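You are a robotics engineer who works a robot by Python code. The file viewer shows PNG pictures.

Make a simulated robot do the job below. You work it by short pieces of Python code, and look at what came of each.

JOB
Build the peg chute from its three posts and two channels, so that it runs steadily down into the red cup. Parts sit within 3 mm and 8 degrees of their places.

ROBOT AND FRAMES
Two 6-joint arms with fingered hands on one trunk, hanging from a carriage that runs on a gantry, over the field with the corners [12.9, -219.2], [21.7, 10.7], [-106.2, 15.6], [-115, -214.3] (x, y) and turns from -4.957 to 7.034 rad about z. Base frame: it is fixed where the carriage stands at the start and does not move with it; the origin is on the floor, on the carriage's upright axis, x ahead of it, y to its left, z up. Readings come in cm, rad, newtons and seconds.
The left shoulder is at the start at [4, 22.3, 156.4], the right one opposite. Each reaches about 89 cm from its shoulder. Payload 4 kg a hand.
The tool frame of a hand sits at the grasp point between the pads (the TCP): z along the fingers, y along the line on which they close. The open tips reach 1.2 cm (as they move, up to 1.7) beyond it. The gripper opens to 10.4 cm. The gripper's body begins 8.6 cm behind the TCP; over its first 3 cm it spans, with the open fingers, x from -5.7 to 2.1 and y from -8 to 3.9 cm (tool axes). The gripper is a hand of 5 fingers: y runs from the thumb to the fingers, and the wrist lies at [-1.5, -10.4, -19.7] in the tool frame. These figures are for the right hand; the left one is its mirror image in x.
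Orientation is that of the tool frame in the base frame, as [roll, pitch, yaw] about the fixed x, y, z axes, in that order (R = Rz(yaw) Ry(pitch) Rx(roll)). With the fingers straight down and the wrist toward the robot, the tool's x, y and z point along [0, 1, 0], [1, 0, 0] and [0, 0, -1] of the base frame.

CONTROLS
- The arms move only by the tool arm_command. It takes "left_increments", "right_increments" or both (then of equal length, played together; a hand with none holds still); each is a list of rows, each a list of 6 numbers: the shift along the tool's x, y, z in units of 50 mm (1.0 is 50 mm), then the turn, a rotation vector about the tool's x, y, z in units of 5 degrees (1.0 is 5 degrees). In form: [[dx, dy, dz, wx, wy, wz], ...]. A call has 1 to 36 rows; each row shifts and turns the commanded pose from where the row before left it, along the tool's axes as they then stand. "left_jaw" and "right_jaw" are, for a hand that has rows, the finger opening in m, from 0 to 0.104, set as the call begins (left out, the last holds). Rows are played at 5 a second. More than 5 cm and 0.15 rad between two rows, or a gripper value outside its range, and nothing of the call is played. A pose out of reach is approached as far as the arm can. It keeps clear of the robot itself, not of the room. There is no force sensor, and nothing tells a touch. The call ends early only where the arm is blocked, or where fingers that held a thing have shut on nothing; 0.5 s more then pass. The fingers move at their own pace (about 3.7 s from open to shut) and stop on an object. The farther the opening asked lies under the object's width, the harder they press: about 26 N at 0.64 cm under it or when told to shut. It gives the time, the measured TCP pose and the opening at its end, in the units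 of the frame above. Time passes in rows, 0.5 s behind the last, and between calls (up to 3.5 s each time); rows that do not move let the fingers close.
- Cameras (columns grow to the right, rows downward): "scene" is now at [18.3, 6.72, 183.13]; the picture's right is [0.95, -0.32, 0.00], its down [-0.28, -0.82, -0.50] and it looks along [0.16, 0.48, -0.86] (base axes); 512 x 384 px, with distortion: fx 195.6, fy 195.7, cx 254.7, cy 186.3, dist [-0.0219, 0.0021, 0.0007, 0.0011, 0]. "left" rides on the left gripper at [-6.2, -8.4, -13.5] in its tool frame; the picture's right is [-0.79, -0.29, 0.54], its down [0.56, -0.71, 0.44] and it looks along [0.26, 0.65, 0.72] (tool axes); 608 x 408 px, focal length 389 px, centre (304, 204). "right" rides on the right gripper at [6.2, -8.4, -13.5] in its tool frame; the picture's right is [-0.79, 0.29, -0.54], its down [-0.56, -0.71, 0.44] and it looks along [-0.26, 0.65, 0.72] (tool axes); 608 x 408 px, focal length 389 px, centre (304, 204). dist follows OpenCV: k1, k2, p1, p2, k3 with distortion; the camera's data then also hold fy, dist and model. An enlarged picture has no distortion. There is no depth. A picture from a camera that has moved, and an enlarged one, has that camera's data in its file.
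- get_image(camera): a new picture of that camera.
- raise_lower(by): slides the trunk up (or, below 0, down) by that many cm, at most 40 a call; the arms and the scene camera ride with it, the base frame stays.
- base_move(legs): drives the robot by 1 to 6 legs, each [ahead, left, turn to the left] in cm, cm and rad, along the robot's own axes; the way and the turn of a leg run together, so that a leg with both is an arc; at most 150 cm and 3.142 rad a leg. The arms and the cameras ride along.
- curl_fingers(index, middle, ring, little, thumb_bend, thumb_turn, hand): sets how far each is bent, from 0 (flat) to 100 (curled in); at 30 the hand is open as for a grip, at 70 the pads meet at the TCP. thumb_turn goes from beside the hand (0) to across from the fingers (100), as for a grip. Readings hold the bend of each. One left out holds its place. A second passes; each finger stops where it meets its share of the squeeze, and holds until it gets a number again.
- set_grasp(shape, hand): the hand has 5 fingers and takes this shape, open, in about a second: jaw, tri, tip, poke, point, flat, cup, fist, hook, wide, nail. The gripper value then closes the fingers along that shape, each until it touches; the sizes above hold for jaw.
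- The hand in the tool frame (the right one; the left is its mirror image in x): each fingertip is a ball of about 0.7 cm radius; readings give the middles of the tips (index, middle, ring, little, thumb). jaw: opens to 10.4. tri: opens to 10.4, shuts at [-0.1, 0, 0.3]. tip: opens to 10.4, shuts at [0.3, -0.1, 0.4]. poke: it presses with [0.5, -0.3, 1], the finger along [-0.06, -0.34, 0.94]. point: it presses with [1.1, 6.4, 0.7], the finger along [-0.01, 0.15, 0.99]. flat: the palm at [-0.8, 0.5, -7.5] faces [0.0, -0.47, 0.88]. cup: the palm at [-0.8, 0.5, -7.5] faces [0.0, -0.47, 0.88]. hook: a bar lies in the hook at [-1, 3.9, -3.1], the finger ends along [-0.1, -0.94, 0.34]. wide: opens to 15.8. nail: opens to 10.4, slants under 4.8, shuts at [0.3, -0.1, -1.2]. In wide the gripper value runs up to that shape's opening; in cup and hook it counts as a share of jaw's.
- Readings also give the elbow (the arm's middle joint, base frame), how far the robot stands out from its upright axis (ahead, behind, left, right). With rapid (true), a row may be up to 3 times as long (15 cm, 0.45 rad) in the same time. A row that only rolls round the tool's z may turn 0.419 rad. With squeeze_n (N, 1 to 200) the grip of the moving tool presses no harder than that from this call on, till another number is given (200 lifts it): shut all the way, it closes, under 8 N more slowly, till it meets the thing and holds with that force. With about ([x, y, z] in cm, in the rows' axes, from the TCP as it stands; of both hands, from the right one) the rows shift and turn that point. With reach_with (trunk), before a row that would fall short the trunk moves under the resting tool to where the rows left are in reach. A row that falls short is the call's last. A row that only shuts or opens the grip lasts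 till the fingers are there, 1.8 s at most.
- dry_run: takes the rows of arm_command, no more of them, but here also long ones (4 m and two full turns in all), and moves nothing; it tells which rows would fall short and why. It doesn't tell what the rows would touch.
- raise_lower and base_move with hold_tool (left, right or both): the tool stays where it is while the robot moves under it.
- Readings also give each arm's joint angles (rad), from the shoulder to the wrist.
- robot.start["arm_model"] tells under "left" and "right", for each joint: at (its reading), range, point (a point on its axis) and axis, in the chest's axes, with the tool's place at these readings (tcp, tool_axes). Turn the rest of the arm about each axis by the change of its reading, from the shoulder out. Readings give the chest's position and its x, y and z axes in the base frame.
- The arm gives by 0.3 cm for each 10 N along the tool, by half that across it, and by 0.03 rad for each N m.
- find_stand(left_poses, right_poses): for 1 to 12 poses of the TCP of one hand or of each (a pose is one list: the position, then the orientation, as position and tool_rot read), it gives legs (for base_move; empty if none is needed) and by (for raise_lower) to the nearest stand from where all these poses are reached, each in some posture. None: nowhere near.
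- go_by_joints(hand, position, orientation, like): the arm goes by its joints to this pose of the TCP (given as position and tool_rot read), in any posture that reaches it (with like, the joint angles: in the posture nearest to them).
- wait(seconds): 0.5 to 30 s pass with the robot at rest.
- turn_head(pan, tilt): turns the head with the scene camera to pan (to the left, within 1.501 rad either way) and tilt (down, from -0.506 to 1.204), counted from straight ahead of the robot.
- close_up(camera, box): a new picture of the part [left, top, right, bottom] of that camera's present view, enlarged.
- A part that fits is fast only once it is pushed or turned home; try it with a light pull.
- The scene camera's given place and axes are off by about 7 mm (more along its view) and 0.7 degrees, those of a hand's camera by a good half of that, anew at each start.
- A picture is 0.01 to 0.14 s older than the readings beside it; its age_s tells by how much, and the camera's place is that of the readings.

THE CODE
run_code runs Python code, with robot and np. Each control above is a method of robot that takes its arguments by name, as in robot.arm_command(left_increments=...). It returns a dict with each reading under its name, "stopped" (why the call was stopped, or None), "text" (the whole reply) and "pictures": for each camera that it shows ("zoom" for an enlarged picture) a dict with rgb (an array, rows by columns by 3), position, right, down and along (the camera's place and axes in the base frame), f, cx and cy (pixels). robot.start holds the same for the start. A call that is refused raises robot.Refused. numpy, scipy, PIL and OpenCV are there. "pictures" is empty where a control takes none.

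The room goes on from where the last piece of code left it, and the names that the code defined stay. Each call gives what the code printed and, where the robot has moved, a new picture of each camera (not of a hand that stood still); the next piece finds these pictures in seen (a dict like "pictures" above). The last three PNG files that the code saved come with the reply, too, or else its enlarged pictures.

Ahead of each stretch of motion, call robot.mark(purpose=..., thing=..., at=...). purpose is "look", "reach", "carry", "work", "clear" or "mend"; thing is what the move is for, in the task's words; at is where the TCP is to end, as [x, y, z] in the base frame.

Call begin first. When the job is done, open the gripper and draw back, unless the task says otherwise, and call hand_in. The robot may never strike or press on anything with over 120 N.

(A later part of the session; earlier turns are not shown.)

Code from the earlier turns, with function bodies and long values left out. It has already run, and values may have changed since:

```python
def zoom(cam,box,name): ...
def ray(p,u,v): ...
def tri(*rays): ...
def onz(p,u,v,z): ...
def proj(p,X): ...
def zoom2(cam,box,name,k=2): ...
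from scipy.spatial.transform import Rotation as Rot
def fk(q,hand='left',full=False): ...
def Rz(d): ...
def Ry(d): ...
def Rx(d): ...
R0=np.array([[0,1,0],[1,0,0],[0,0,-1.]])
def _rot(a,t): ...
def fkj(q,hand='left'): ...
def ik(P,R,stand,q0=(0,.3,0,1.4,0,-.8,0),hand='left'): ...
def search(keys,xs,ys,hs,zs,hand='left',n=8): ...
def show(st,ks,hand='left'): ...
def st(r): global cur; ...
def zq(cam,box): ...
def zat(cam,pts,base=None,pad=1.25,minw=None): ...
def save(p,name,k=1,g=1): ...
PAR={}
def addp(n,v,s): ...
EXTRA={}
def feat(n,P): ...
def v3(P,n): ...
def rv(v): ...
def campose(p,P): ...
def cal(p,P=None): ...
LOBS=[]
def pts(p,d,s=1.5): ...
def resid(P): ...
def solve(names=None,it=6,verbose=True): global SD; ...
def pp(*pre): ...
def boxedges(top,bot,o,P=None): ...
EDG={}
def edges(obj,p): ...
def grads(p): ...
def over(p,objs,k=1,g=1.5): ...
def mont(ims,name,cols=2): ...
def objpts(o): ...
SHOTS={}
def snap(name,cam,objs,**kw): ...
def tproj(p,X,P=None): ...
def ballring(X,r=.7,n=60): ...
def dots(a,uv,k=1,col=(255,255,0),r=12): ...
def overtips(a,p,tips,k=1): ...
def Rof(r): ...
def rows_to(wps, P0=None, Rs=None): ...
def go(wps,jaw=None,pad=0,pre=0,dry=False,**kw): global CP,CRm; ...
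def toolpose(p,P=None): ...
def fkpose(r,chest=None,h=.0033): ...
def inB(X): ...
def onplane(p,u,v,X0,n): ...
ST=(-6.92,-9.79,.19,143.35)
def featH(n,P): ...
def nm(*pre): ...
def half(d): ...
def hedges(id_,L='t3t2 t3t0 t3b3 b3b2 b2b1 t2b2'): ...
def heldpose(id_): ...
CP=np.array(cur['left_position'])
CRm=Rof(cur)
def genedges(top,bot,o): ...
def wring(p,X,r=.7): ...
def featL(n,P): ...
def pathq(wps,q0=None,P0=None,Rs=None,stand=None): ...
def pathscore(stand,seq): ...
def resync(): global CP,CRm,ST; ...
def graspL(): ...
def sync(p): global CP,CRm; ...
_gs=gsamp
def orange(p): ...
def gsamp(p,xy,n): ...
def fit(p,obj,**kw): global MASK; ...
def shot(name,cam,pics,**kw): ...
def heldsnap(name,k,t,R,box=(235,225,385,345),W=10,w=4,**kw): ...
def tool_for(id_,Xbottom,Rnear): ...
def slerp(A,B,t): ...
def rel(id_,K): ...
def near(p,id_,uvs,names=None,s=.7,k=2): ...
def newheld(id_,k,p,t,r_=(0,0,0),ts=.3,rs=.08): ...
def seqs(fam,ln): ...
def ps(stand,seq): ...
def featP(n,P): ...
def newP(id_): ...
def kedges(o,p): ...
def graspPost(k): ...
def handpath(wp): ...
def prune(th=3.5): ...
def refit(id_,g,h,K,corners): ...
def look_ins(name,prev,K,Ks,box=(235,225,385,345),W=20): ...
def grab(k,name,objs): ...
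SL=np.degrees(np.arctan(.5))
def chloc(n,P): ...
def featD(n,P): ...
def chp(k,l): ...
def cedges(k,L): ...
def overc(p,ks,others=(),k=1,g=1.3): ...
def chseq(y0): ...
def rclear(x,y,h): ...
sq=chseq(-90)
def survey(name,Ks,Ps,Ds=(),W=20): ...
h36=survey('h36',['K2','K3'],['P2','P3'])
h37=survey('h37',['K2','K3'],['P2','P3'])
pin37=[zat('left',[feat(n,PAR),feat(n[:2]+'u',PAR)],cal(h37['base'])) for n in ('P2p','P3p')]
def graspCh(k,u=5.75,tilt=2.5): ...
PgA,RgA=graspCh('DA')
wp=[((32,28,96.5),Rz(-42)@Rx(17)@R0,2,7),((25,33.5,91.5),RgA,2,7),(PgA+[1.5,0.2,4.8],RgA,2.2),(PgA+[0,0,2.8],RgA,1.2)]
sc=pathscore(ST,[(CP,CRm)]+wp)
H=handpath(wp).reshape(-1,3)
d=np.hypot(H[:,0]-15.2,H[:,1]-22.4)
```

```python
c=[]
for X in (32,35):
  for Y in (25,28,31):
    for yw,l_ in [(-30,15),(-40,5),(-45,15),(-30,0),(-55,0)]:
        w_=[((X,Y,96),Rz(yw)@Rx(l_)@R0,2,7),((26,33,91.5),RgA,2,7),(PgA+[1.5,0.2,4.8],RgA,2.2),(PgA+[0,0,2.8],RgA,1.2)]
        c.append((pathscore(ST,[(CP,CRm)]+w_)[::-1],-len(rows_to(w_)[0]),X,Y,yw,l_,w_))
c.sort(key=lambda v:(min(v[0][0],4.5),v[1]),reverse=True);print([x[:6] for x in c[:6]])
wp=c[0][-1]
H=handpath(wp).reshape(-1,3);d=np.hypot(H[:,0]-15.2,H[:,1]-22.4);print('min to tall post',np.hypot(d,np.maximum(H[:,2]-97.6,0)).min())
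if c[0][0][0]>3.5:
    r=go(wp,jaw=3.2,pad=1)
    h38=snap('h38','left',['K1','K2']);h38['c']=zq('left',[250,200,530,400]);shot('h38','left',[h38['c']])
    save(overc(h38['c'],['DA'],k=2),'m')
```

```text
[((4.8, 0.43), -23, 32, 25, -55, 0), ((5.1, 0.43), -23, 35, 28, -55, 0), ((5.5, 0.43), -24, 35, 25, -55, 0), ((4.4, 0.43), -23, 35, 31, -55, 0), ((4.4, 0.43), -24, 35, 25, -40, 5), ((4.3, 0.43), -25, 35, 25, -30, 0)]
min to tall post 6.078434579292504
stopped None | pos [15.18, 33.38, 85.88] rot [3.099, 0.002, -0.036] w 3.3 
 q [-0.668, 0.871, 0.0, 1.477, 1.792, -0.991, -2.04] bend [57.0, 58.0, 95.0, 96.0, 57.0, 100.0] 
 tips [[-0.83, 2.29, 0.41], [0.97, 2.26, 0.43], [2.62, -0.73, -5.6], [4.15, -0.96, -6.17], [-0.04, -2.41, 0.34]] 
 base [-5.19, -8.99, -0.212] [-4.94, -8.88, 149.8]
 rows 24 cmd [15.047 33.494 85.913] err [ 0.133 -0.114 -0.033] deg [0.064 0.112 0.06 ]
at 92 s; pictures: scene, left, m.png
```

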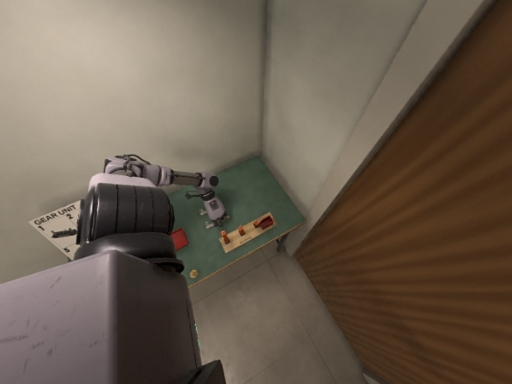

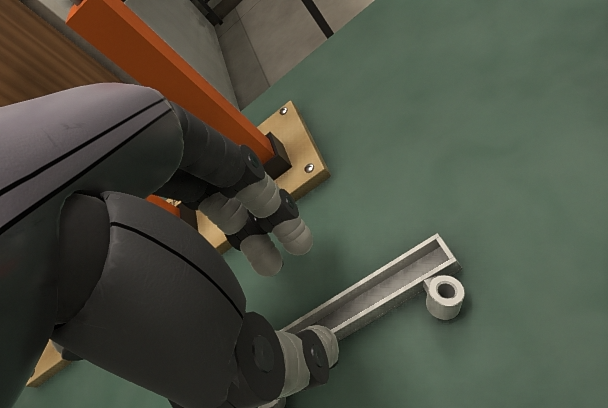

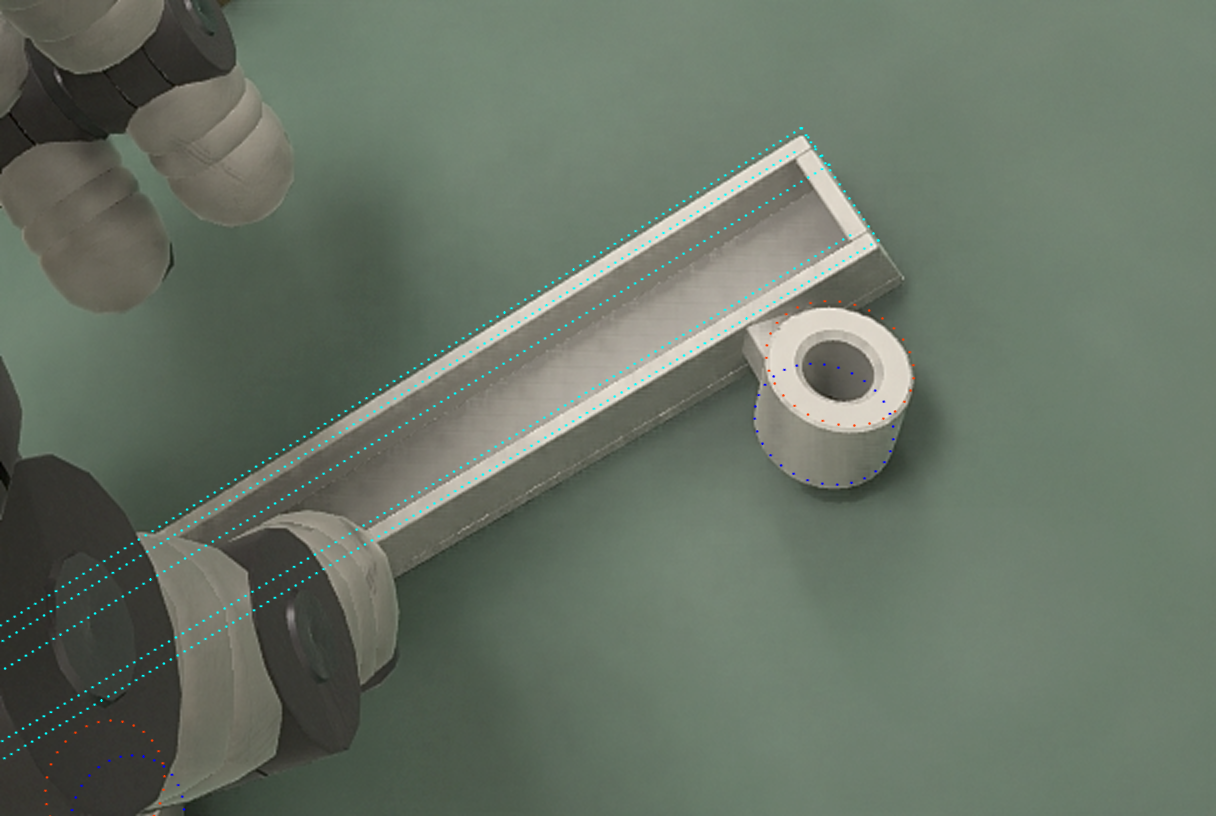

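```python
_chloc=chloc
def chloc(n,P):
    if '@' in n:
        a,u=n.split('@');x=_chloc(a,P);x[0]=float(u);return x
    return _chloc(n,P)
def vedges(k,u=4.4):
    return [(f'{k}t0@{u}',f'{k}t1'),(f'{k}i0@{u}',f'{k}i1'),(f'{k}t3@{u}',f'{k}t2'),(f'{k}i3@{u}',f'{k}i2'),(f'{k}t1',f'{k}t2'),(f'{k}i1',f'{k}i2')]
def fitring(p,k,rr,angs,w=3,sig=.9):
    q=cal(p);n_=0
    LOBS[:]=[l for l in LOBS if not(l[0] is p and l[1].startswith(k+rr))]
    for a in angs:
        na,nb=f'{k}{rr}_{a-2}',f'{k}{rr}_{a+2}';A,B=proj(q,[feat(na,PAR),feat(nb,PAR)]);d=(B-A)/np.linalg.norm(B-A);n=np.array([-d[1],d[0]]);M=(A+B)/2
        if not(5<M[0]<p['rgb'].shape[1]-5 and 5<M[1]<p['rgb'].shape[0]-5): continue
        off=np.arange(-w,w+.01,.2);G=_gs(p,(M+np.array([-2,0,2])[:,None]*d)[:,None]+off[None,:,None]*n,n).mean(0);j=G.argmax()
        if 0<j<len(off)-1 and G[j]>2: e=M+off[j]*n;LOBS.append((p,na,nb,np.array([e,e]),sig));n_+=1
    print(rr,n_,end='; ')
def fitch(p,k,free,W=14,w=3,u=4.4):
    fit(p,k,W=W,w=w,only=vedges(k,u));solve(free,verbose=False)
    fit(p,k,W=2,w=2,only=vedges(k,u));fitring(p,k,'r1',range(0,360,30),w=5);solve(free,verbose=False)
    fitring(p,k,'r1',range(0,360,30),w=2);fitring(p,k,'q1',range(30,171,28),w=4,sig=1.3);solve(free)
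EDG['D']=lambda ob,o: vedges(ob,PAR['CL'])+cedges(ob,'b0b1 t1b1')
h38['z']=zq('left',[320,215,490,350]);shot('h38','left',[h38['z']])
fitch(h38['z'],'DA',nm('h38'))
h38['P1']=zat('left',objpts('P1'),cal(h38['base']));shot('h38','left',[h38['P1']]);fit(h38['P1'],'P1',W=6,w=3)
solve();prune();pp('C','DA','ZT','cb','h38','P1');sync(h38['z'])
a12=snap('a12','scene',['P1','P2','P3'],minw=60)
for o in ('P1','P2','P3'): fit(a12[o],o,W=6,w=2)
solve(nm('a12'))
PgA,RgA=graspCh('DA')
robot.mark(purpose='reach',thing='lower channel',at=list(PgA))
r=go([(PgA+[0,0,1],RgA,.9),(PgA,RgA,.4)],pad=1)
def lookch(name,k):
    h=snap(name,'left',['P1']);h['z']=zq('left',[300,185,480,320]);shot(name,'left',[h['z']])
    fitch(h['z'],k,nm(name+'_'));sync(h['z'])
    o=feat(k+'b1',PAR)/2+feat(k+'b2',PAR)/2
    print([Rz(-PAR[k+'a'])@(CP+CRm@x-o) for x in ([-.65,1.3,.42],[1,1.3,.42],[0,-1.45,.3])])
    return h
h39=lookch('h39','DA')
mont([overc(h38['z'],['DA']),overc(h39['z'],['DA'])],'m')
```

```text
DA h38 shift [1. 5.] 6/6; DA h38 shift [0. 0.] 6/6; r1 12; r1 12; q1 6; n 2096 rms 0.45 med 0.2 n>3 3
P1 h38 shift [2. 2.] 5/5; n 2106 rms 0.41 med 0.2 n>3 2
pruned 0
ZT=82.142±0.020  cb=0.077±0.013  P1_t0=0.019±0.012  P1_r0=0.001±0.002  P1_t1=-0.005±0.020  P1_r1=0.001±0.001  P1_t2=0.021±0.020  P1_r2=0.006±0.005  CL=12.375±0.019  CW=0.746±0.003  CH=0.962±0.005  Ct=0.191±0.004  CRu=0.919±0.006  CRv=1.752±0.006  CRw=1.330±0.011  CRs=8.936±0.018  CRr=0.655±0.003  CRh=1.136±0.016  DAx=9.417±0.026  DAy=33.790±0.023  DAa=-2.146±0.063  h38_t0=-0.037±0.027  h38_r0=0.000±0.001  h38_t1=-0.005±0.029  h38_r1=-0.000±0.001  h38_t2=0.093±0.026  h38_r2=-0.000±0.001
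sync [ 0.227 -0.175  0.117] [ 0.084  0.084 -0.017]
P1 a12 shift [ 0. -1.] 6/6; P2 a12 shift [ 0. -1.] 7/7; P3 a12 shift [ 0. -1.] 4/4; n 2140 rms 0.41 med 0.2 n>3 2
stopped None | pos [15.09, 33.68, 83.22] rot [3.107, 0.003, -0.035] w 3.25 
 q [-0.578, 0.782, 0.0, 1.356, 1.716, -1.052, -2.091] bend [57.0, 58.0, 95.0, 96.0, 58.0, 100.0] 
 tips [[-0.83, 2.29, 0.41], [0.97, 2.26, 0.43], [2.62, -0.73, -5.6], [4.15, -0.96, -6.17], [0.0, -2.29, 0.22]] 
 base [-5.19, -8.99, -0.212] [-5.03, -8.84, 149.96]
 rows 7 cmd [15.04  33.495 83.107] err [0.05  0.185 0.113] deg [0.524 0.153 0.14 ]
DA h39 shift [-3. -1.] 6/6; DA h39 shift [0. 0.] 6/6; r1 12; r1 12; q1 6; n 2188 rms 0.41 med 0.2 n>3 2
sync [0.053 0.08  0.3  ] [0.492 0.15  0.01 ]
[array([ 5.029, -1.317,  0.971]), array([ 6.679, -1.316,  0.966]), array([5.679, 1.436, 0.993])]
at 94 s; pictures: scene, left, m.png
```

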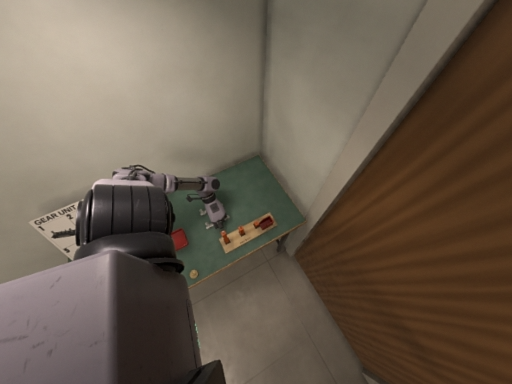

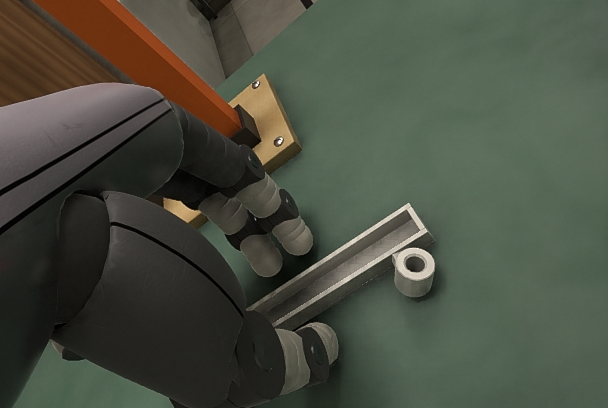

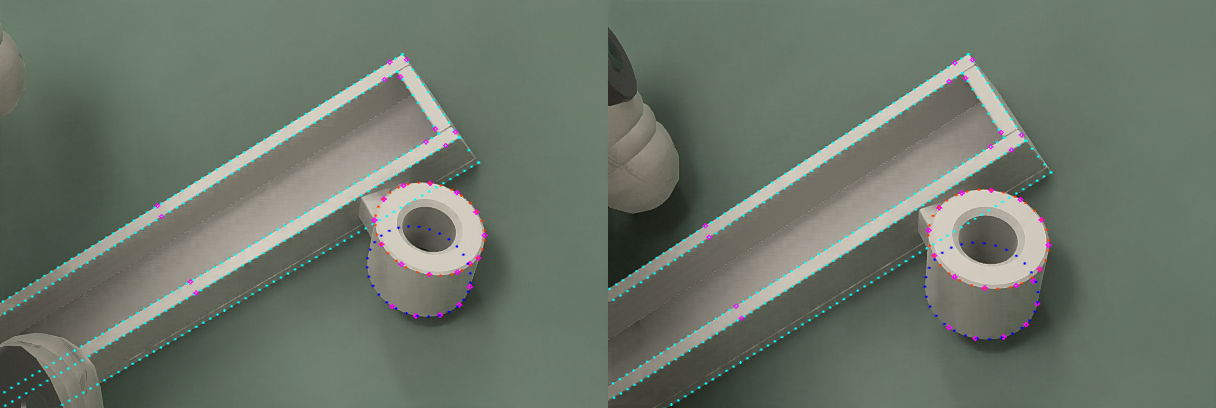

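```python
f39=zq('left',[225,205,385,385]);shot('h39','left',[f39])
a13=snap('a13','scene',['P1','P2','P3'],minw=60)
for o in ('P1','P2','P3'): fit(a13[o],o,W=6,w=2)
solve(nm('a13'))
af=zat('scene',[CP+[0,0,.5]],cal(a13['base']),minw=34);shot('a13','scene',[af])
A=overc(af,['DA'],k=2)
for i in (0,1,4): dots(A,wring(af,CP+CRm@cur['left_fingertips'][i]),2)
save(A,'m1');save(overtips(over(f39,[],2,1.6),f39,[cur['left_fingertips'][i] for i in (0,1,4)],2),'m2')
for n_,h in SHOTS.items():
    if n_[0]=='h':
        tp,tR=toolpose(h['base']);d=np.array(h['read']['left_position'])-tp;print(n_,d.round(2),(tR.T@d).round(2),end=' | ')
```

```text
P1 a13 shift [ 0. -1.] 6/6; P2 a13 shift [ 0. -1.] 7/7; P3 a13 shift [0. 0.] 4/4; n 2222 rms 0.42 med 0.2 n>3 3
h2 [-0.09 -0.03 -0.13] [-0.03 -0.09  0.13] | h3 [-0.1  -0.09 -0.13] [-0.13 -0.04  0.13] | h4 [-0.04 -0.03 -0.1 ] [-0.05 -0.02  0.1 ] | h5 [-0.07 -0.01 -0.13] [-0.06 -0.02  0.13] | h6 [-0.05  0.04 -0.08] [ 0.03 -0.06  0.08] | h7 [-0.18 -0.01 -0.2 ] [-0.06 -0.17  0.2 ] | h8 [-0.13 -0.08 -0.  ] [-0.07 -0.13  0.03] | h9 [ 0.03 -0.05  0.01] [-0.06  0.03  0.01] | h10 [-0.02  0.02 -0.14] [ 0.08 -0.02  0.12] | h12 [-0.01  0.   -0.06] [-0.06  0.    0.01] | h13 [-0.12  0.16 -0.08] [-0.12 -0.16 -0.08] | h14 [-0.04  0.01 -0.04] [-0.05 -0.01 -0.02] | h15 [-0.01  0.09 -0.05] [-0.05 -0.09  0.01] | h16 [ 0.06  0.07 -0.12] [-0.08 -0.08  0.1 ] | h17 [-0.09  0.07 -0.03] [ 0.03 -0.08  0.09] | h18 [-0.16  0.04 -0.12] [-0.05 -0.15  0.13] | h20 [-0.11 -0.07 -0.2 ] [-0.2  -0.11  0.07] | h21 [-0.13 -0.01 -0.12] [-0.1  -0.13  0.06] | h22 [-0.05  0.12 -0.12] [-0.02 -0.06  0.17] | h23 [-0.01  0.06 -0.05] [-0.   -0.01  0.07] | h24 [-0.04  0.02 -0.16] [-0.11 -0.05  0.11] | h25 [-0.01  0.11 -0.13] [-0.02 -0.02  0.17] | h26 [-0.08 -0.01 -0.06] [-0.05 -0.08  0.02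] | h27 [-0.06  0.   -0.22] [-0.16 -0.07  0.15] | h28 [-0.22  0.07 -0.05] [ 0.01 -0.22  0.07] | h29 [-0.04  0.11 -0.1 ] [-0.02 -0.07  0.13] | h30 [ 0.03  0.   -0.11] [-0.08  0.02  0.08] | h33 [ 0.01 -0.13 -0.12] [-0.17  0.02 -0.02] | h34 [-0.02  0.06 -0.17] [-0.09 -0.02  0.16] | h35 [-0.03  0.   -0.21] [-0.16 -0.03  0.14] | h36 [-0.04 -0.   -0.16] [-0.12 -0.04  0.1 ] | h37 [ 0.06 -0.07 -0.1 ] [-0.12  0.06  0.01] | h38 [-0.09  0.06 -0.15] [-0.1  -0.06  0.15] | h39 [-0.    0.11 -0.19] [-0.01 -0.11  0.18] |
at 94 s; pictures: m1.png, m2.png
```

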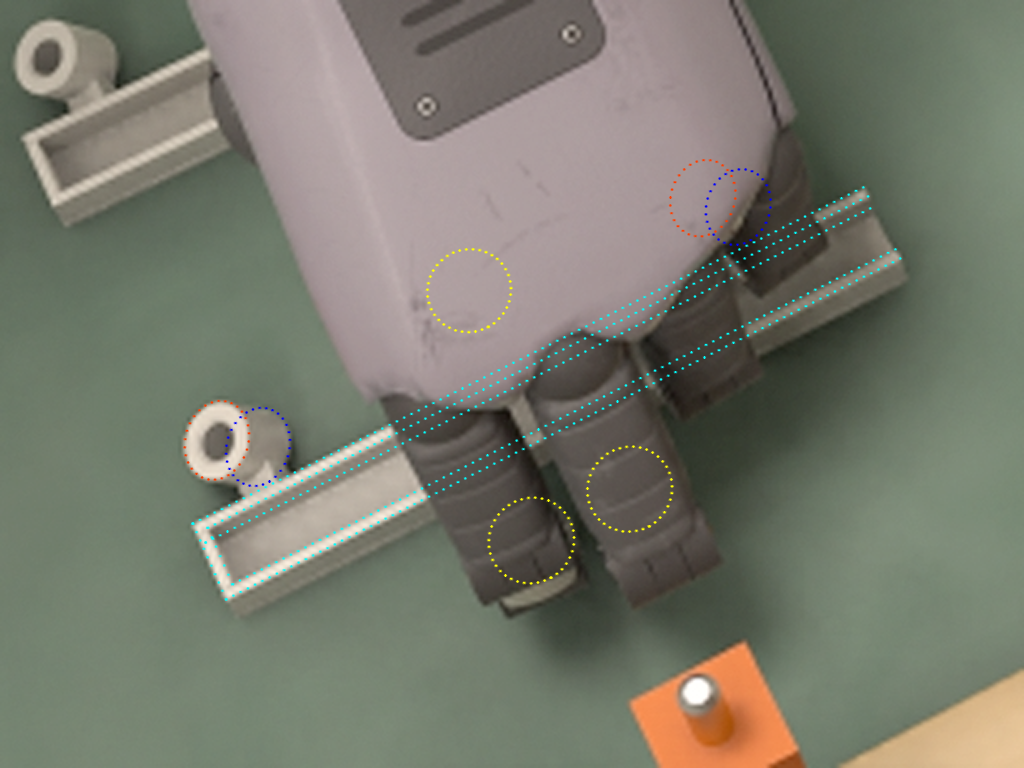

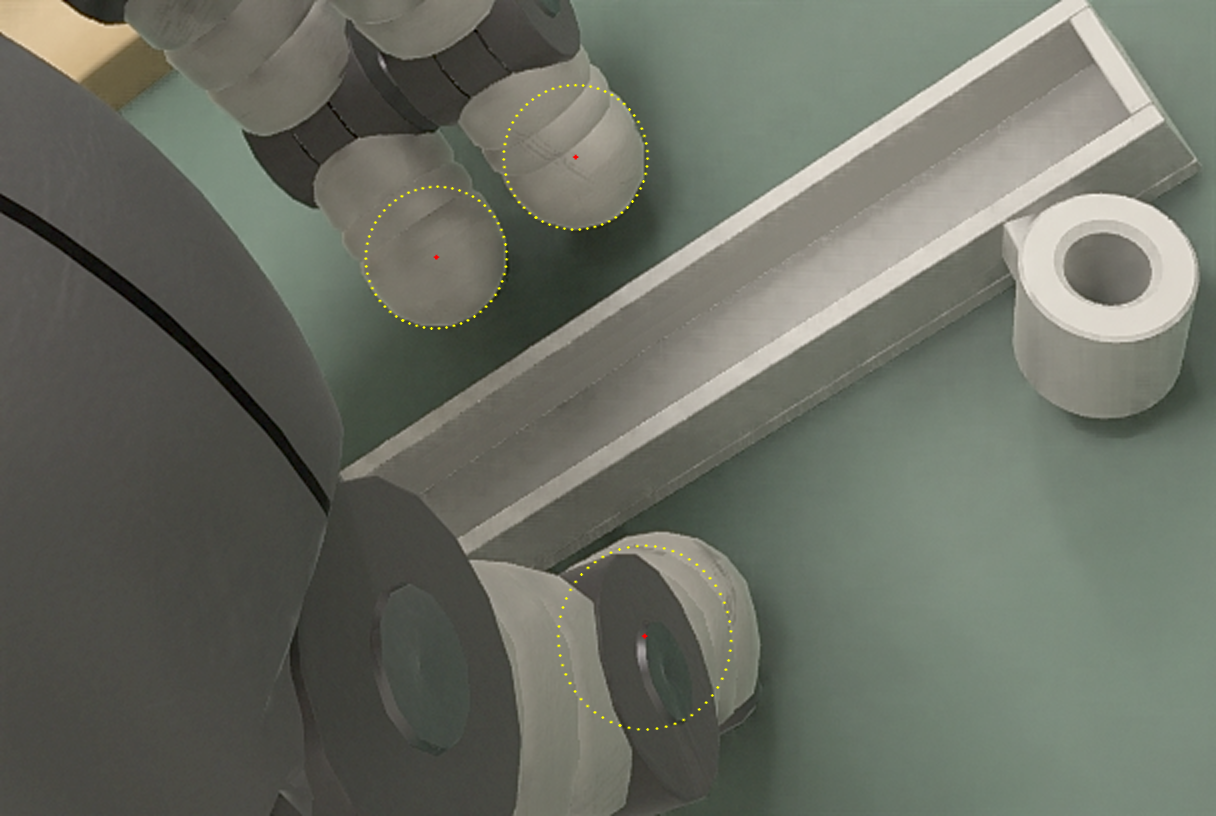

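```python
th_=CP+CRm@[0,-2.3,.3];R1=Rx(4.0)@CRm;P1=th_-R1@[0,-2.3,.3]+[0,0,.14]
r=go([(P1,R1,.3,2)],pad=1)
h40=lookch('h40','DA')
r=go([],jaw=0,pad=3,squeeze_n=7.5)
# held channel: G<id><feature>
HG={}
def featG(n,P):
    id_=n[:3];tp,tR=toolpose(HG[id_],P)
    return tp+tR@(v3(P,id_+'_t')+RG0@rv(v3(P,id_+'_r'))@(chloc(n[3:],P)-[5.75,0,.8]))
RG0=(Rz(-90)@R0).T
EXTRA['G']=featG;EDG['G']=EDG['D']
def gpose(id_): return v3(PAR,id_+'_t'),RG0@rv(v3(PAR,id_+'_r'))
def heldch(name,t,R,ts=.1,W=14,w=6):
    p=zq('left',[300,185,480,320]);shot(name,'left',[p]);id_='G%02d'%(len(HG)+1);HG[id_]=p;r_=Rot.from_matrix(RG0.T@R).as_rotvec()
    for i in range(3): addp(f'{id_}_t{i}',t[i],ts);addp(f'{id_}_r{i}',r_[i],.08)
    fitch(p,id_,nm(id_),W=W,w=w)
    t2,R2=gpose(id_);print(id_,'t',t2,'dt',t2-t,'r',np.degrees(v3(PAR,id_+'_r')),'dr',np.degrees(v3(PAR,id_+'_r')-r_),'sd',np.degrees([SD[f'{id_}_r{i}'] for i in range(3)]))
    print(' tips',[R2.T@(np.array(cur['left_fingertips'][i])-t2)+[5.75,0,.8] for i in (0,1,4)])
    return id_,p
def chintool(k): return CRm.T@(np.array([PAR[k+'x'],PAR[k+'y'],PAR['ZT']-PAR['cb']])+Rz(PAR[k+'a'])@[5.75,0,.8]-CP),CRm.T@Rz(PAR[k+'a'])
j1,p1=heldch('h41',*chintool('DA'))
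f41=zq('left',[225,205,385,385]);shot('h41','left',[f41])
mont([overc(p1,[j1]),over(f41,[])],'m')
```

```text
stopped None | pos [15.09, 33.45, 83.11] rot [-3.121, 0.007, -0.037] w 3.17 
 q [-0.607, 0.777, 0.0, 1.424, 1.627, -1.002, -2.005] bend [58.0, 58.0, 95.0, 96.0, 58.0, 100.0] 
 tips [[-0.83, 2.29, 0.41], [0.97, 2.26, 0.43], [2.62, -0.73, -5.6], [4.15, -0.96, -6.17], [0.1, -2.68, 0.51]] 
 base [-5.19, -8.99, -0.212] [-5.02, -8.87, 149.95]
 rows 3 cmd [15.094 33.554 83.387] err [-0.004 -0.104 -0.277] deg [-0.8    0.114  0.004]
DA h40 shift [-5.  6.] 6/6; DA h40 shift [0. 0.] 6/6; r1 12; r1 12; q1 5; n 2268 rms 0.42 med 0.2 n>3 3
sync [ 0.026 -0.133 -0.075] [-0.754  0.094  0.014]
[array([ 5.06 , -1.446,  0.804]), array([ 6.71 , -1.445,  0.793]), array([5.709, 1.301, 0.979])]
stopped None | pos [15.16, 33.27, 83.25] rot [-3.128, 0.008, -0.036] w 0.64 
 q [-0.609, 0.778, 0.0, 1.428, 1.634, -1.005, -2.005] bend [65.0, 67.0, 100.0, 100.0, 67.0, 100.0] 
 tips [[-0.51, 1.18, 0.49], [1.02, 1.25, 0.35], [2.73, -0.74, -6.3], [4.23, -0.82, -6.83], [0.0, -1.36, 0.25]] 
 base [-5.19, -8.99, -0.212] [-5.01, -8.96, 149.91]
 rows 3 cmd [15.12  33.421 83.312] err [ 0.04  -0.151 -0.062] deg [-0.445  0.092  0.05 ]
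G01 h41 shift [-5.  0.] 6/6; G01 h41 shift [0. 0.] 6/6; r1 12; r1 12; q1 5; n 2314 rms 0.42 med 0.2 n>3 3
G01 t [ 0.096 -0.114  0.517] dt [0.055 0.032 0.066] r [ 1.211 -0.554  0.864] dr [ 2.437 -0.171  0.897] sd [0.224 0.208 0.117]
 tips [array([ 5.125, -1.284,  0.86 ]), array([ 6.655, -1.374,  0.987]), array([5.675, 1.253, 1.041])]
at 97 s; pictures: scene, left, m.png
```

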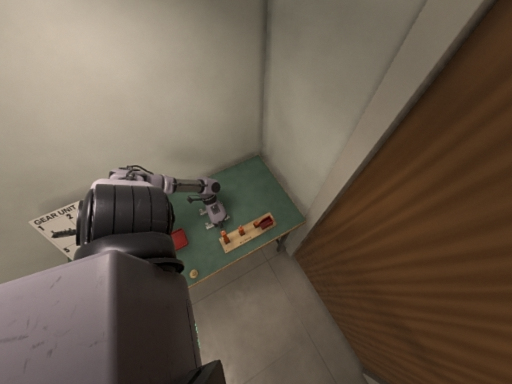

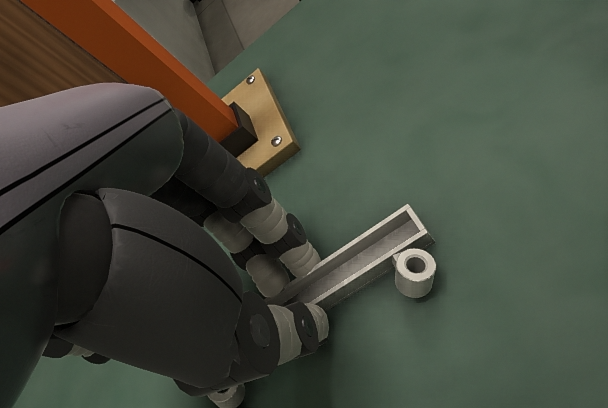

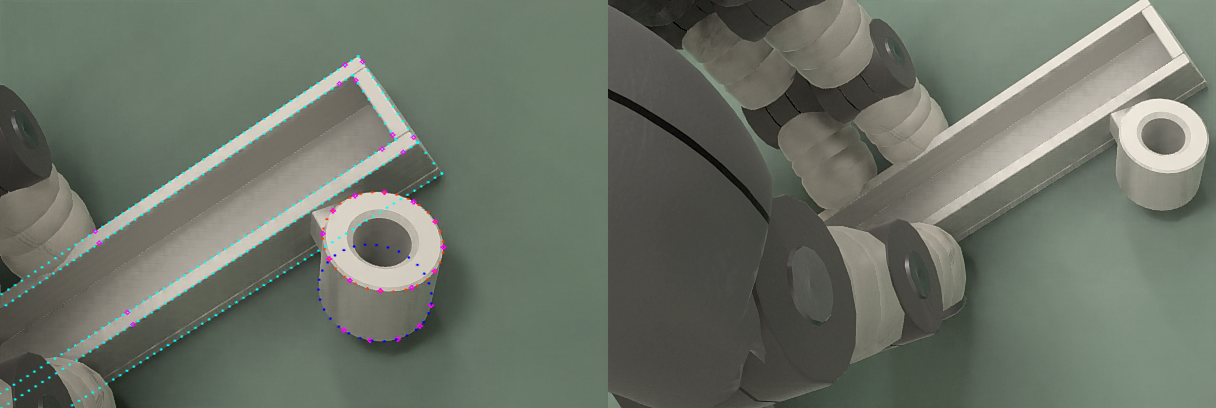

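```python
robot.mark(purpose='carry',thing='lower channel',at=[27,20.2,89.6])
r=go([(CP+[0,0,.9],None,.3)],pad=2)
j2,p2=heldch('h42',*gpose(j1))
f42=zq('left',[225,205,385,385]);shot('h42','left',[f42]);e42=zq('left',[180,340,282,408]);shot('h42','left',[e42])
mont([overc(p2,[j2]),over(f42,[]),overc(e42,[j2])],'m')
```

```text
stopped None | pos [14.99, 33.7, 84.0] rot [-3.117, 0.003, -0.038] w 0.7 
 q [-0.637, 0.803, 0.0, 1.457, 1.646, -0.981, -1.993] bend [65.0, 67.0, 100.0, 100.0, 66.0, 100.0] 
 tips [[-0.61, 1.04, 0.47], [1.02, 1.25, 0.35], [2.65, -0.54, -6.66], [4.29, -0.68, -7.08], [0.2, -1.43, 0.33]] 
 base [-5.19, -8.99, -0.212] [-5.02, -8.95, 149.91]
 rows 6 cmd [15.12  33.421 84.212] err [-0.13   0.279 -0.212] deg [ 0.174 -0.218 -0.069]
G02 h42 shift [1. 6.] 6/6; G02 h42 shift [0. 0.] 6/6; r1 12; r1 12; q1 6; n 2362 rms 0.42 med 0.2 n>3 3
G02 t [ 0.11  -0.153  0.54 ] dt [ 0.014 -0.039  0.023] r [ 1.612  1.069 -0.545] dr [ 0.401  1.623 -1.409] sd [0.22  0.209 0.117]
 tips [array([ 5.04 , -1.197,  0.89 ]), array([ 6.669, -1.388,  1.046]), array([5.825, 1.283, 0.976])]
at 99 s; pictures: scene, left, m.png
```

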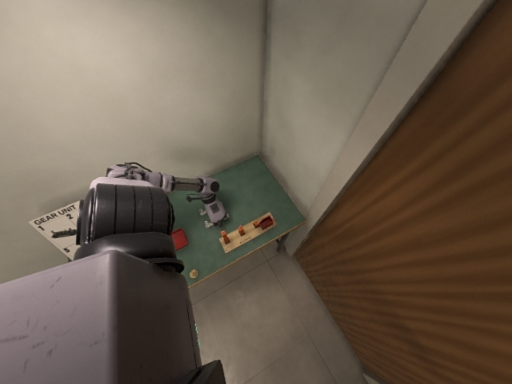

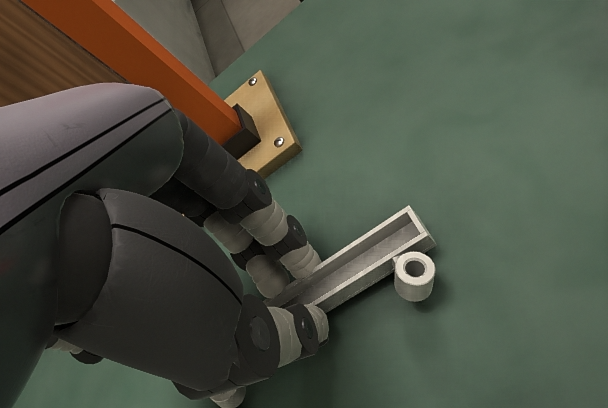

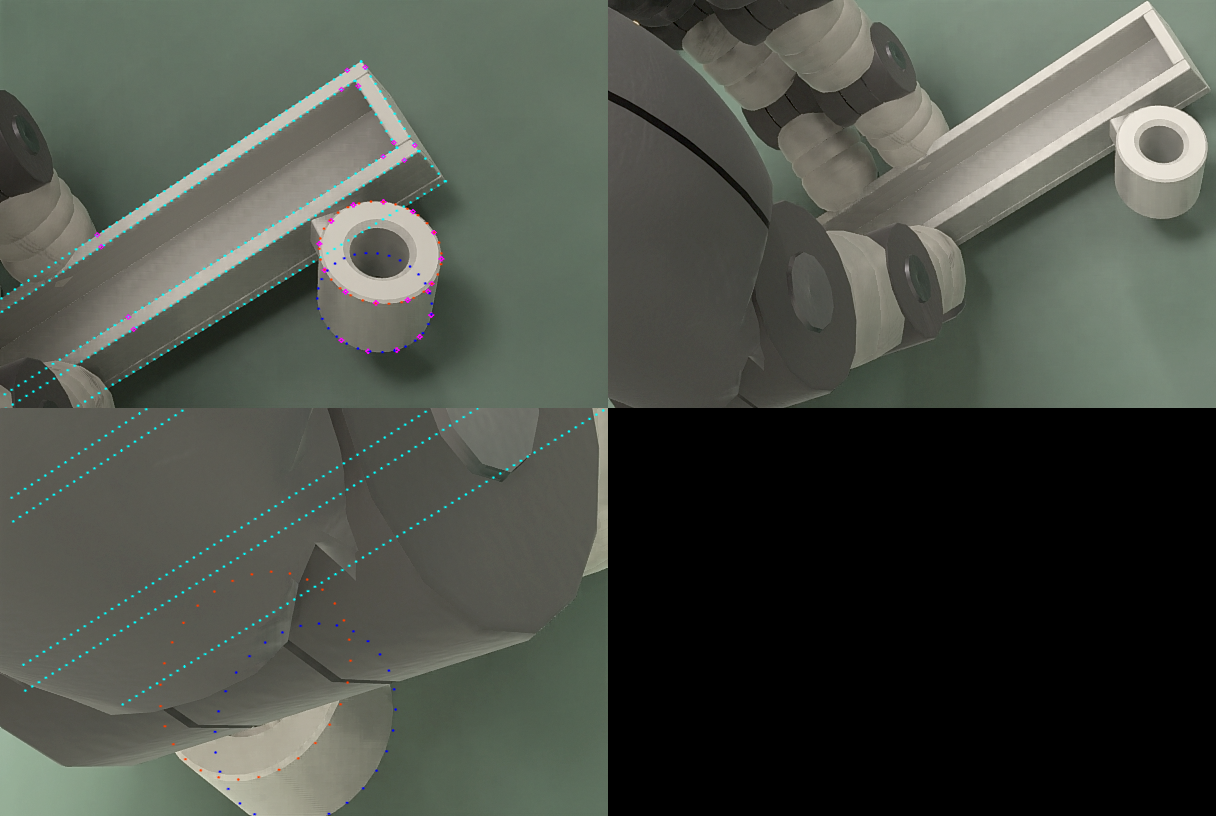

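```python
def heldch(name,t,R,ts=.1,W=14,w=6):
    p=zq('left',[300,185,480,320]);e=zq('left',[180,340,282,408]);shot(name,'left',[p,e]);id_='G%02d'%(len(HG)+1);HG[id_]=p;p['e']=e;r_=Rot.from_matrix(RG0.T@R).as_rotvec()
    for i in range(3): addp(f'{id_}_t{i}',t[i],ts);addp(f'{id_}_r{i}',r_[i],.08)
    fitch(p,id_,nm(id_),W=W,w=w)
    fitring(e,id_,'r2',range(70,140,15),w=8);fitring(e,id_,'q2',range(110,171,15),w=8,sig=1.3);solve(nm(id_),verbose=False)
    t2,R2=gpose(id_);print('\n',id_,'t',t2,'dt',t2-t,'r',np.degrees(v3(PAR,id_+'_r')),'dr',np.degrees(v3(PAR,id_+'_r')-r_),'sd',np.degrees([SD[f'{id_}_r{i}'] for i in range(3)]))
    return id_,p
r=st(robot.wait(seconds=2.5))
j3,p3=heldch('h43',*gpose(j2))
f43=zq('left',[225,205,385,385]);shot('h43','left',[f43])
mont([overc(p3,[j3]),over(f43,[]),overc(p3['e'],[j3]),over(f42,[])],'m')
```

```text
stopped None | pos [15.01, 33.71, 83.99] rot [-3.117, 0.003, -0.038] w 0.84 
 q [-0.635, 0.803, 0.0, 1.457, 1.646, -0.981, -1.993] bend [66.0, 68.0, 100.0, 100.0, 65.0, 100.0] 
 tips [[-0.61, 1.04, 0.47], [1.02, 1.04, 0.27], [2.65, -0.54, -6.66], [4.29, -0.68, -7.08], [0.01, -1.43, 0.29]] 
 base [-5.19, -8.99, -0.212] [-5.01, -8.95, 149.91]
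G03 h43 shift [ 1. -7.] 6/6; G03 h43 shift [0. 0.] 6/6; r1 12; r1 11; q1 6; n 2408 rms 0.43 med 0.2 n>3 3
r2 5; q2 4; 
 G03 t [ 0.068 -0.18   0.475] dt [-0.042 -0.028 -0.065] r [-0.535 -0.826  1.636] dr [-2.147 -1.895  2.181] sd [0.16  0.099 0.048]
at 101 s; pictures: scene, m.png
```

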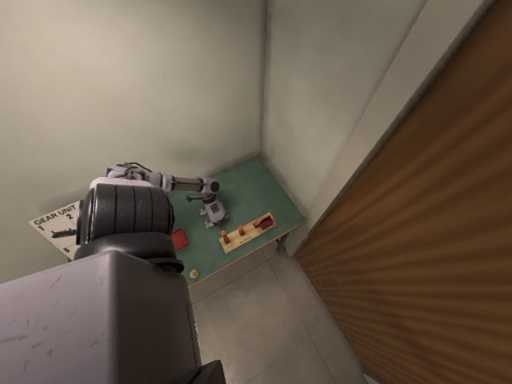

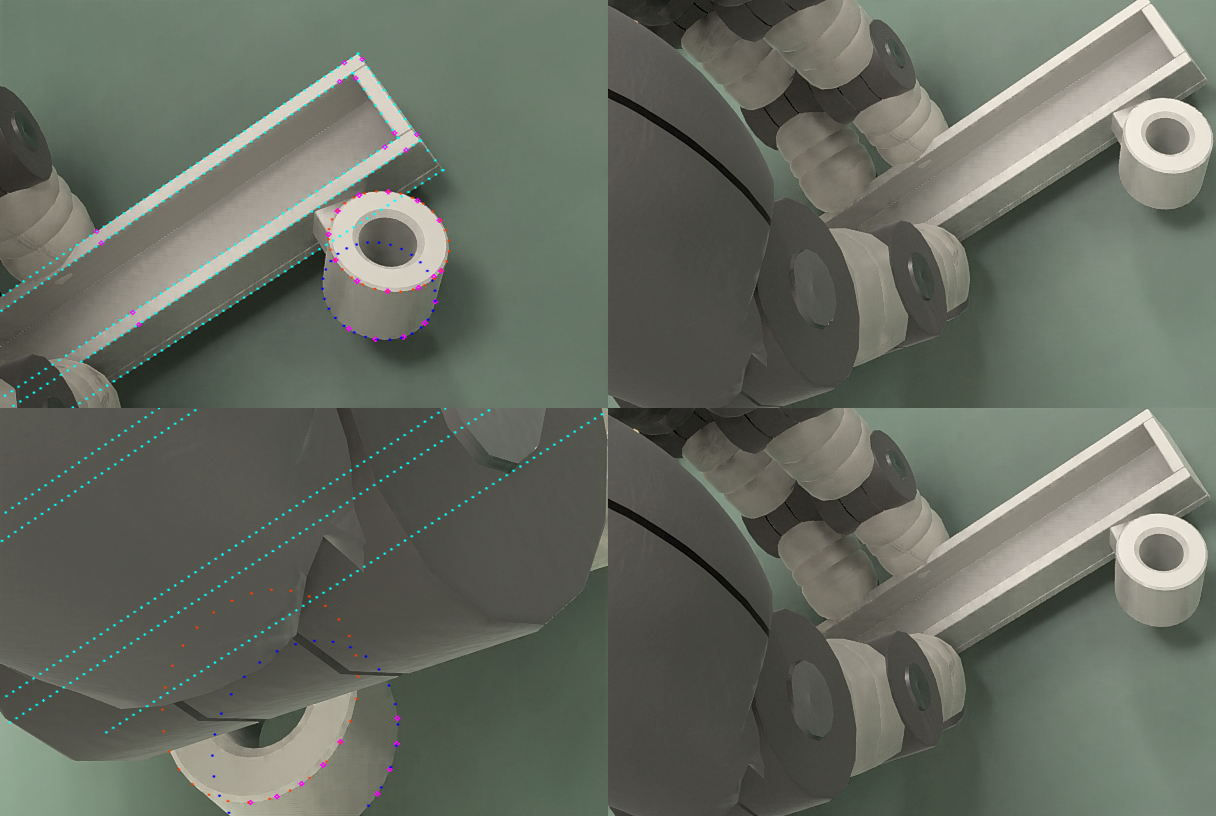

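```python
solve(nm('P2','Mp','h36','h37','a12','a13'));pp('P2','Mp')
def ch_target(up,lo,stack):
    A=feat(up+'u',PAR);B=feat(lo+'u',PAR)+[0,0,stack];A[:2]=feat(up+'p',PAR)[:2];B[:2]=feat(lo+'p',PAR)[:2];return A,B
def tool_ch(id_,A,B,dz,pitch=SL):
    d=B-A;Rw=Rz(np.degrees(np.arctan2(d[1],d[0])))@Ry(pitch);t,R=gpose(id_);Rt=Rw@R.T
    m=(chloc('q1',PAR)+chloc('q2',PAR))/2-[5.75,0,.8]
    return (A+B)/2+[0,0,dz]-Rw@m-Rt@t,Rt
A_,B_=ch_target('P2','P3',0);print(A_,B_,np.linalg.norm(B_-A_))
CP=np.array([15.1,33.62,84.13])
Pt,Rt=tool_ch(j3,A_,B_,3.3);print(Pt)
wp=[(CP+[.5,0,3],None,1.2),((21,32,92.5),slerp(CRm,Rt,.55),2),((26.5,26.5,95),Rt,2),(Pt+[0,1,1.8],Rt,2),(Pt+[0,0,.9],Rt,1.4),(Pt,Rt,.6)]
print(pathscore(ST,[(CP,CRm)]+wp));go(wp+[(Pt-[0,0,3.6],None,4)],dry=True)
robot.mark(purpose='carry',thing='lower channel',at=list(Pt-[0,0,3.3]))
r=go(wp,pad=1,squeeze_n=9)
def look_ch(name,prev,up,lo,stack,objs,ts=.06):
    h=snap(name,'left',objs);id_,p=heldch(name,*gpose(prev),ts=ts)
    return id_,p,h
j4,p4,h44=look_ch('h44',j3,'P2','P3',0,['P1','P2','K1','K2'])
mont([overc(p4,[j4],['P2','K2']),overc(p4['e'],[j4],['P3']),over(h44['P1'],['P1','K1']),over(h44['P2'],['P2','K2'])],'m')
```

```text
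n 2426 rms 0.42 med 0.2 n>3 3
Mp=2.687±0.010  P2_t0=-0.017±0.009  P2_r0=0.000±0.002  P2_t1=0.017±0.018  P2_r1=-0.000±0.001  P2_t2=0.024±0.007  P2_r2=-0.006±0.003
[23.153 22.093 90.758] [31.178 21.758 86.756] 8.973534452529291
[27.325 19.982 93.009]
(0.22, 6.3)
19 every row is in reach
left fingertips at the last pose, as now bent (base frame): [[26.3, 18.9, 89.0], [27.8, 18.7, 88.5], [32.5, 20.0, 93.8], [34.2, 20.1, 93.6], [27.1, 21.3, 88.9]]
stopped None | pos [27.03, 19.89, 92.83] rot [-3.141, 0.474, -0.072] w 0.81 
 q [-0.086, 0.531, 0.0, 1.531, 1.246, -1.778, -1.26] bend [66.0, 68.0, 100.0, 100.0, 66.0, 100.0] 
 tips [[-0.61, 1.04, 0.47], [1.02, 1.04, 0.27], [2.65, -0.54, -6.66], [4.29, -0.68, -7.08], [0.01, -1.43, 0.29]] 
 base [-5.19, -8.99, -0.212] [-5.02, -8.96, 149.91]
 rows 19 cmd [27.325 19.982 93.009] err [-0.295 -0.092 -0.179] deg [ 0.278 -0.25  -0.046]
G04 h44 shift [-1.  0.] 6/6; G04 h44 shift [0. 0.] 6/6; r1 12; r1 12; q1 6; n 2474 rms 0.44 med 0.2 n>3 3
r2 2; q2 4; 
 G04 t [ 0.074 -0.164  0.487] dt [0.006 0.016 0.013] r [-1.128 -0.707  1.549] dr [-0.593  0.119 -0.087] sd [0.198 0.107 0.053]
at 105 s; pictures: scene, left, m.png
```

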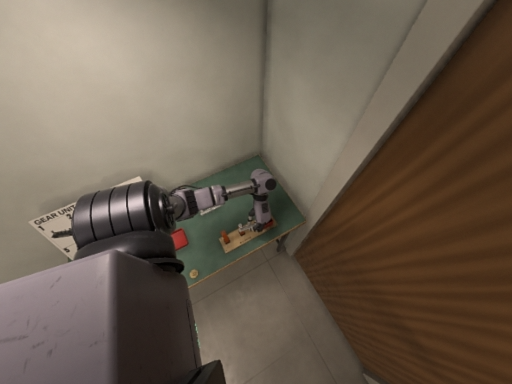

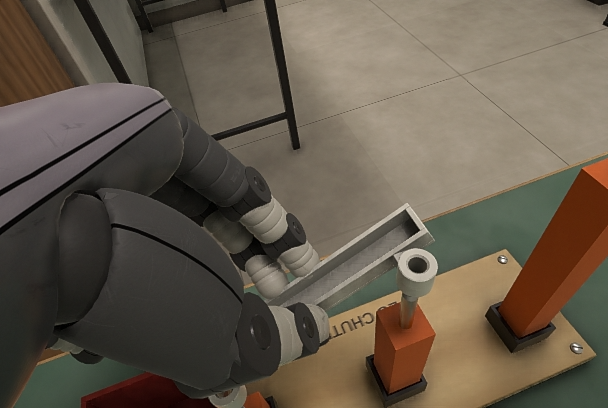

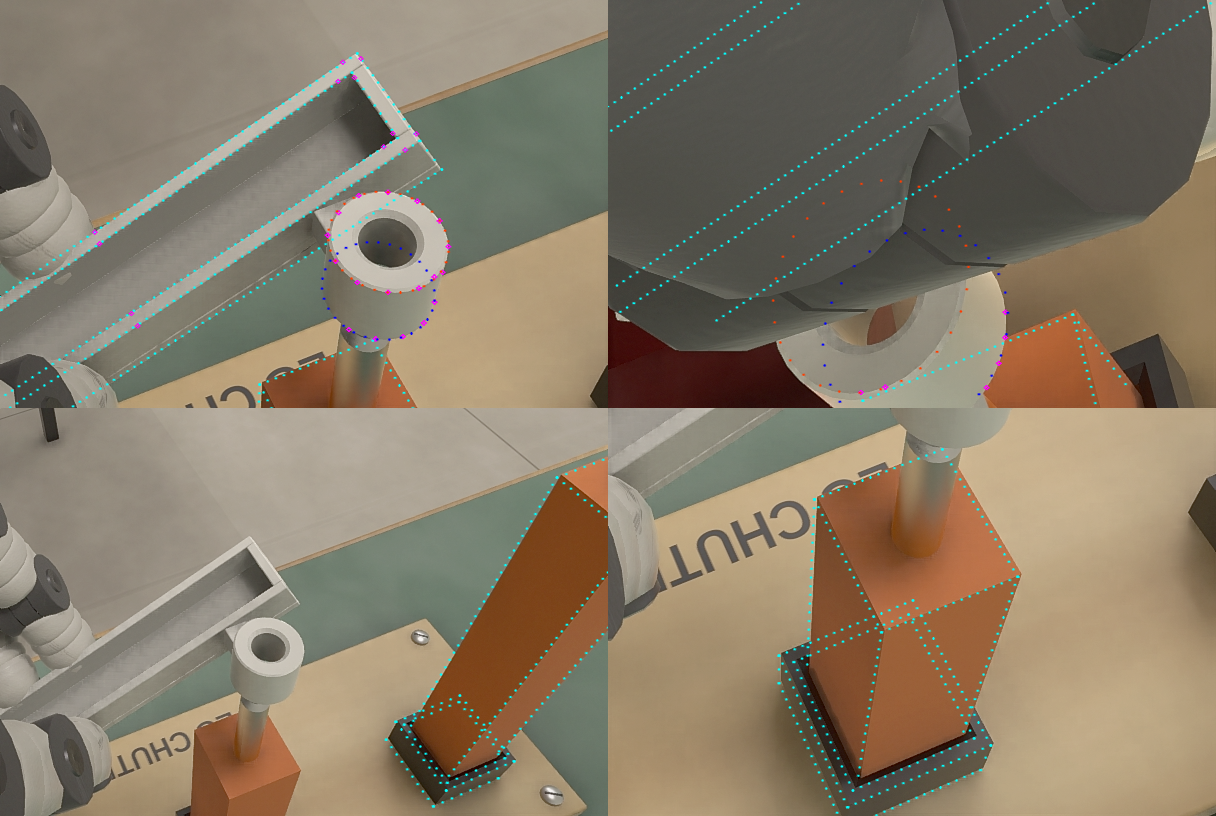

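```python
def regist(name,h,objs,e=None):
    for W,w in ((14,4),(2,2)):
        for o in objs: fit(h[o],o,W=W,w=w,only=kedges(o,h[o]) if o[0]=='K' else None)
        if e is not None: fit(e[0],e[1],W=min(W,5),w=w,frac=.2)
        solve(nm(name+'_'),verbose=False)
    print()
def relch(id_,A,B):
    Z=Rz(-PAR['Ba']);ax=Z@(feat(id_+'r1',PAR)-feat(id_+'q1',PAR))
    print('ring1',Z@(feat(id_+'q1',PAR)-A),'ring2',Z@(feat(id_+'q2',PAR)-B),'axis tilt',np.degrees(ax[:2]/ax[2]))
regist('h44',h44,['P1','P2','K1','K2'],(p4['e'],'P3'));prune();solve(nm('h44',j4));relch(j4,A_,B_);sync(p4)
a14=snap('a13','scene',['P1']);s14=zat('scene',[feat(j4+n,PAR) for n in ('t1','t3','r1','r2')],cal(a14['base']),minw=44);shot('a13','scene',[s14])
save(overc(s14,[j4],['P2','P3'],k=2),'m1')
mont([overc(p4,[j4],['P2']),overc(p4['e'],[j4],['P3']),over(h44['K1'],['K1']),over(h44['P2'],['P2','K2'])],'m')
```

```text
P1 h44 shift [ 4. -3.] 5/5; P2 h44 shift [ 3. -2.] 7/7; K1 h44 shift [ 6. -3.] 7/9; K2 h44 shift [ 4. -3.] 7/9; P3 h44 shift [ 3. -5.] 3/3; P1 h44 shift [0. 0.] 5/5; P2 h44 shift [0. 1.] 7/7; K1 h44 shift [0. 0.] 7/9; K2 h44 shift [0. 0.] 7/9; P3 h44 shift [ 0. -1.] 3/3; 
pruned 1
n 2542 rms 0.45 med 0.21 n>3 2
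ring1 [-0.195 -0.172  3.146] ring2 [-0.227 -0.164  3.166] axis tilt [-0.101  0.334]
sync [-0.211 -0.142 -0.12 ] [ 0.223 -0.239  0.028]
at 105 s; pictures: m1.png, m.png
```

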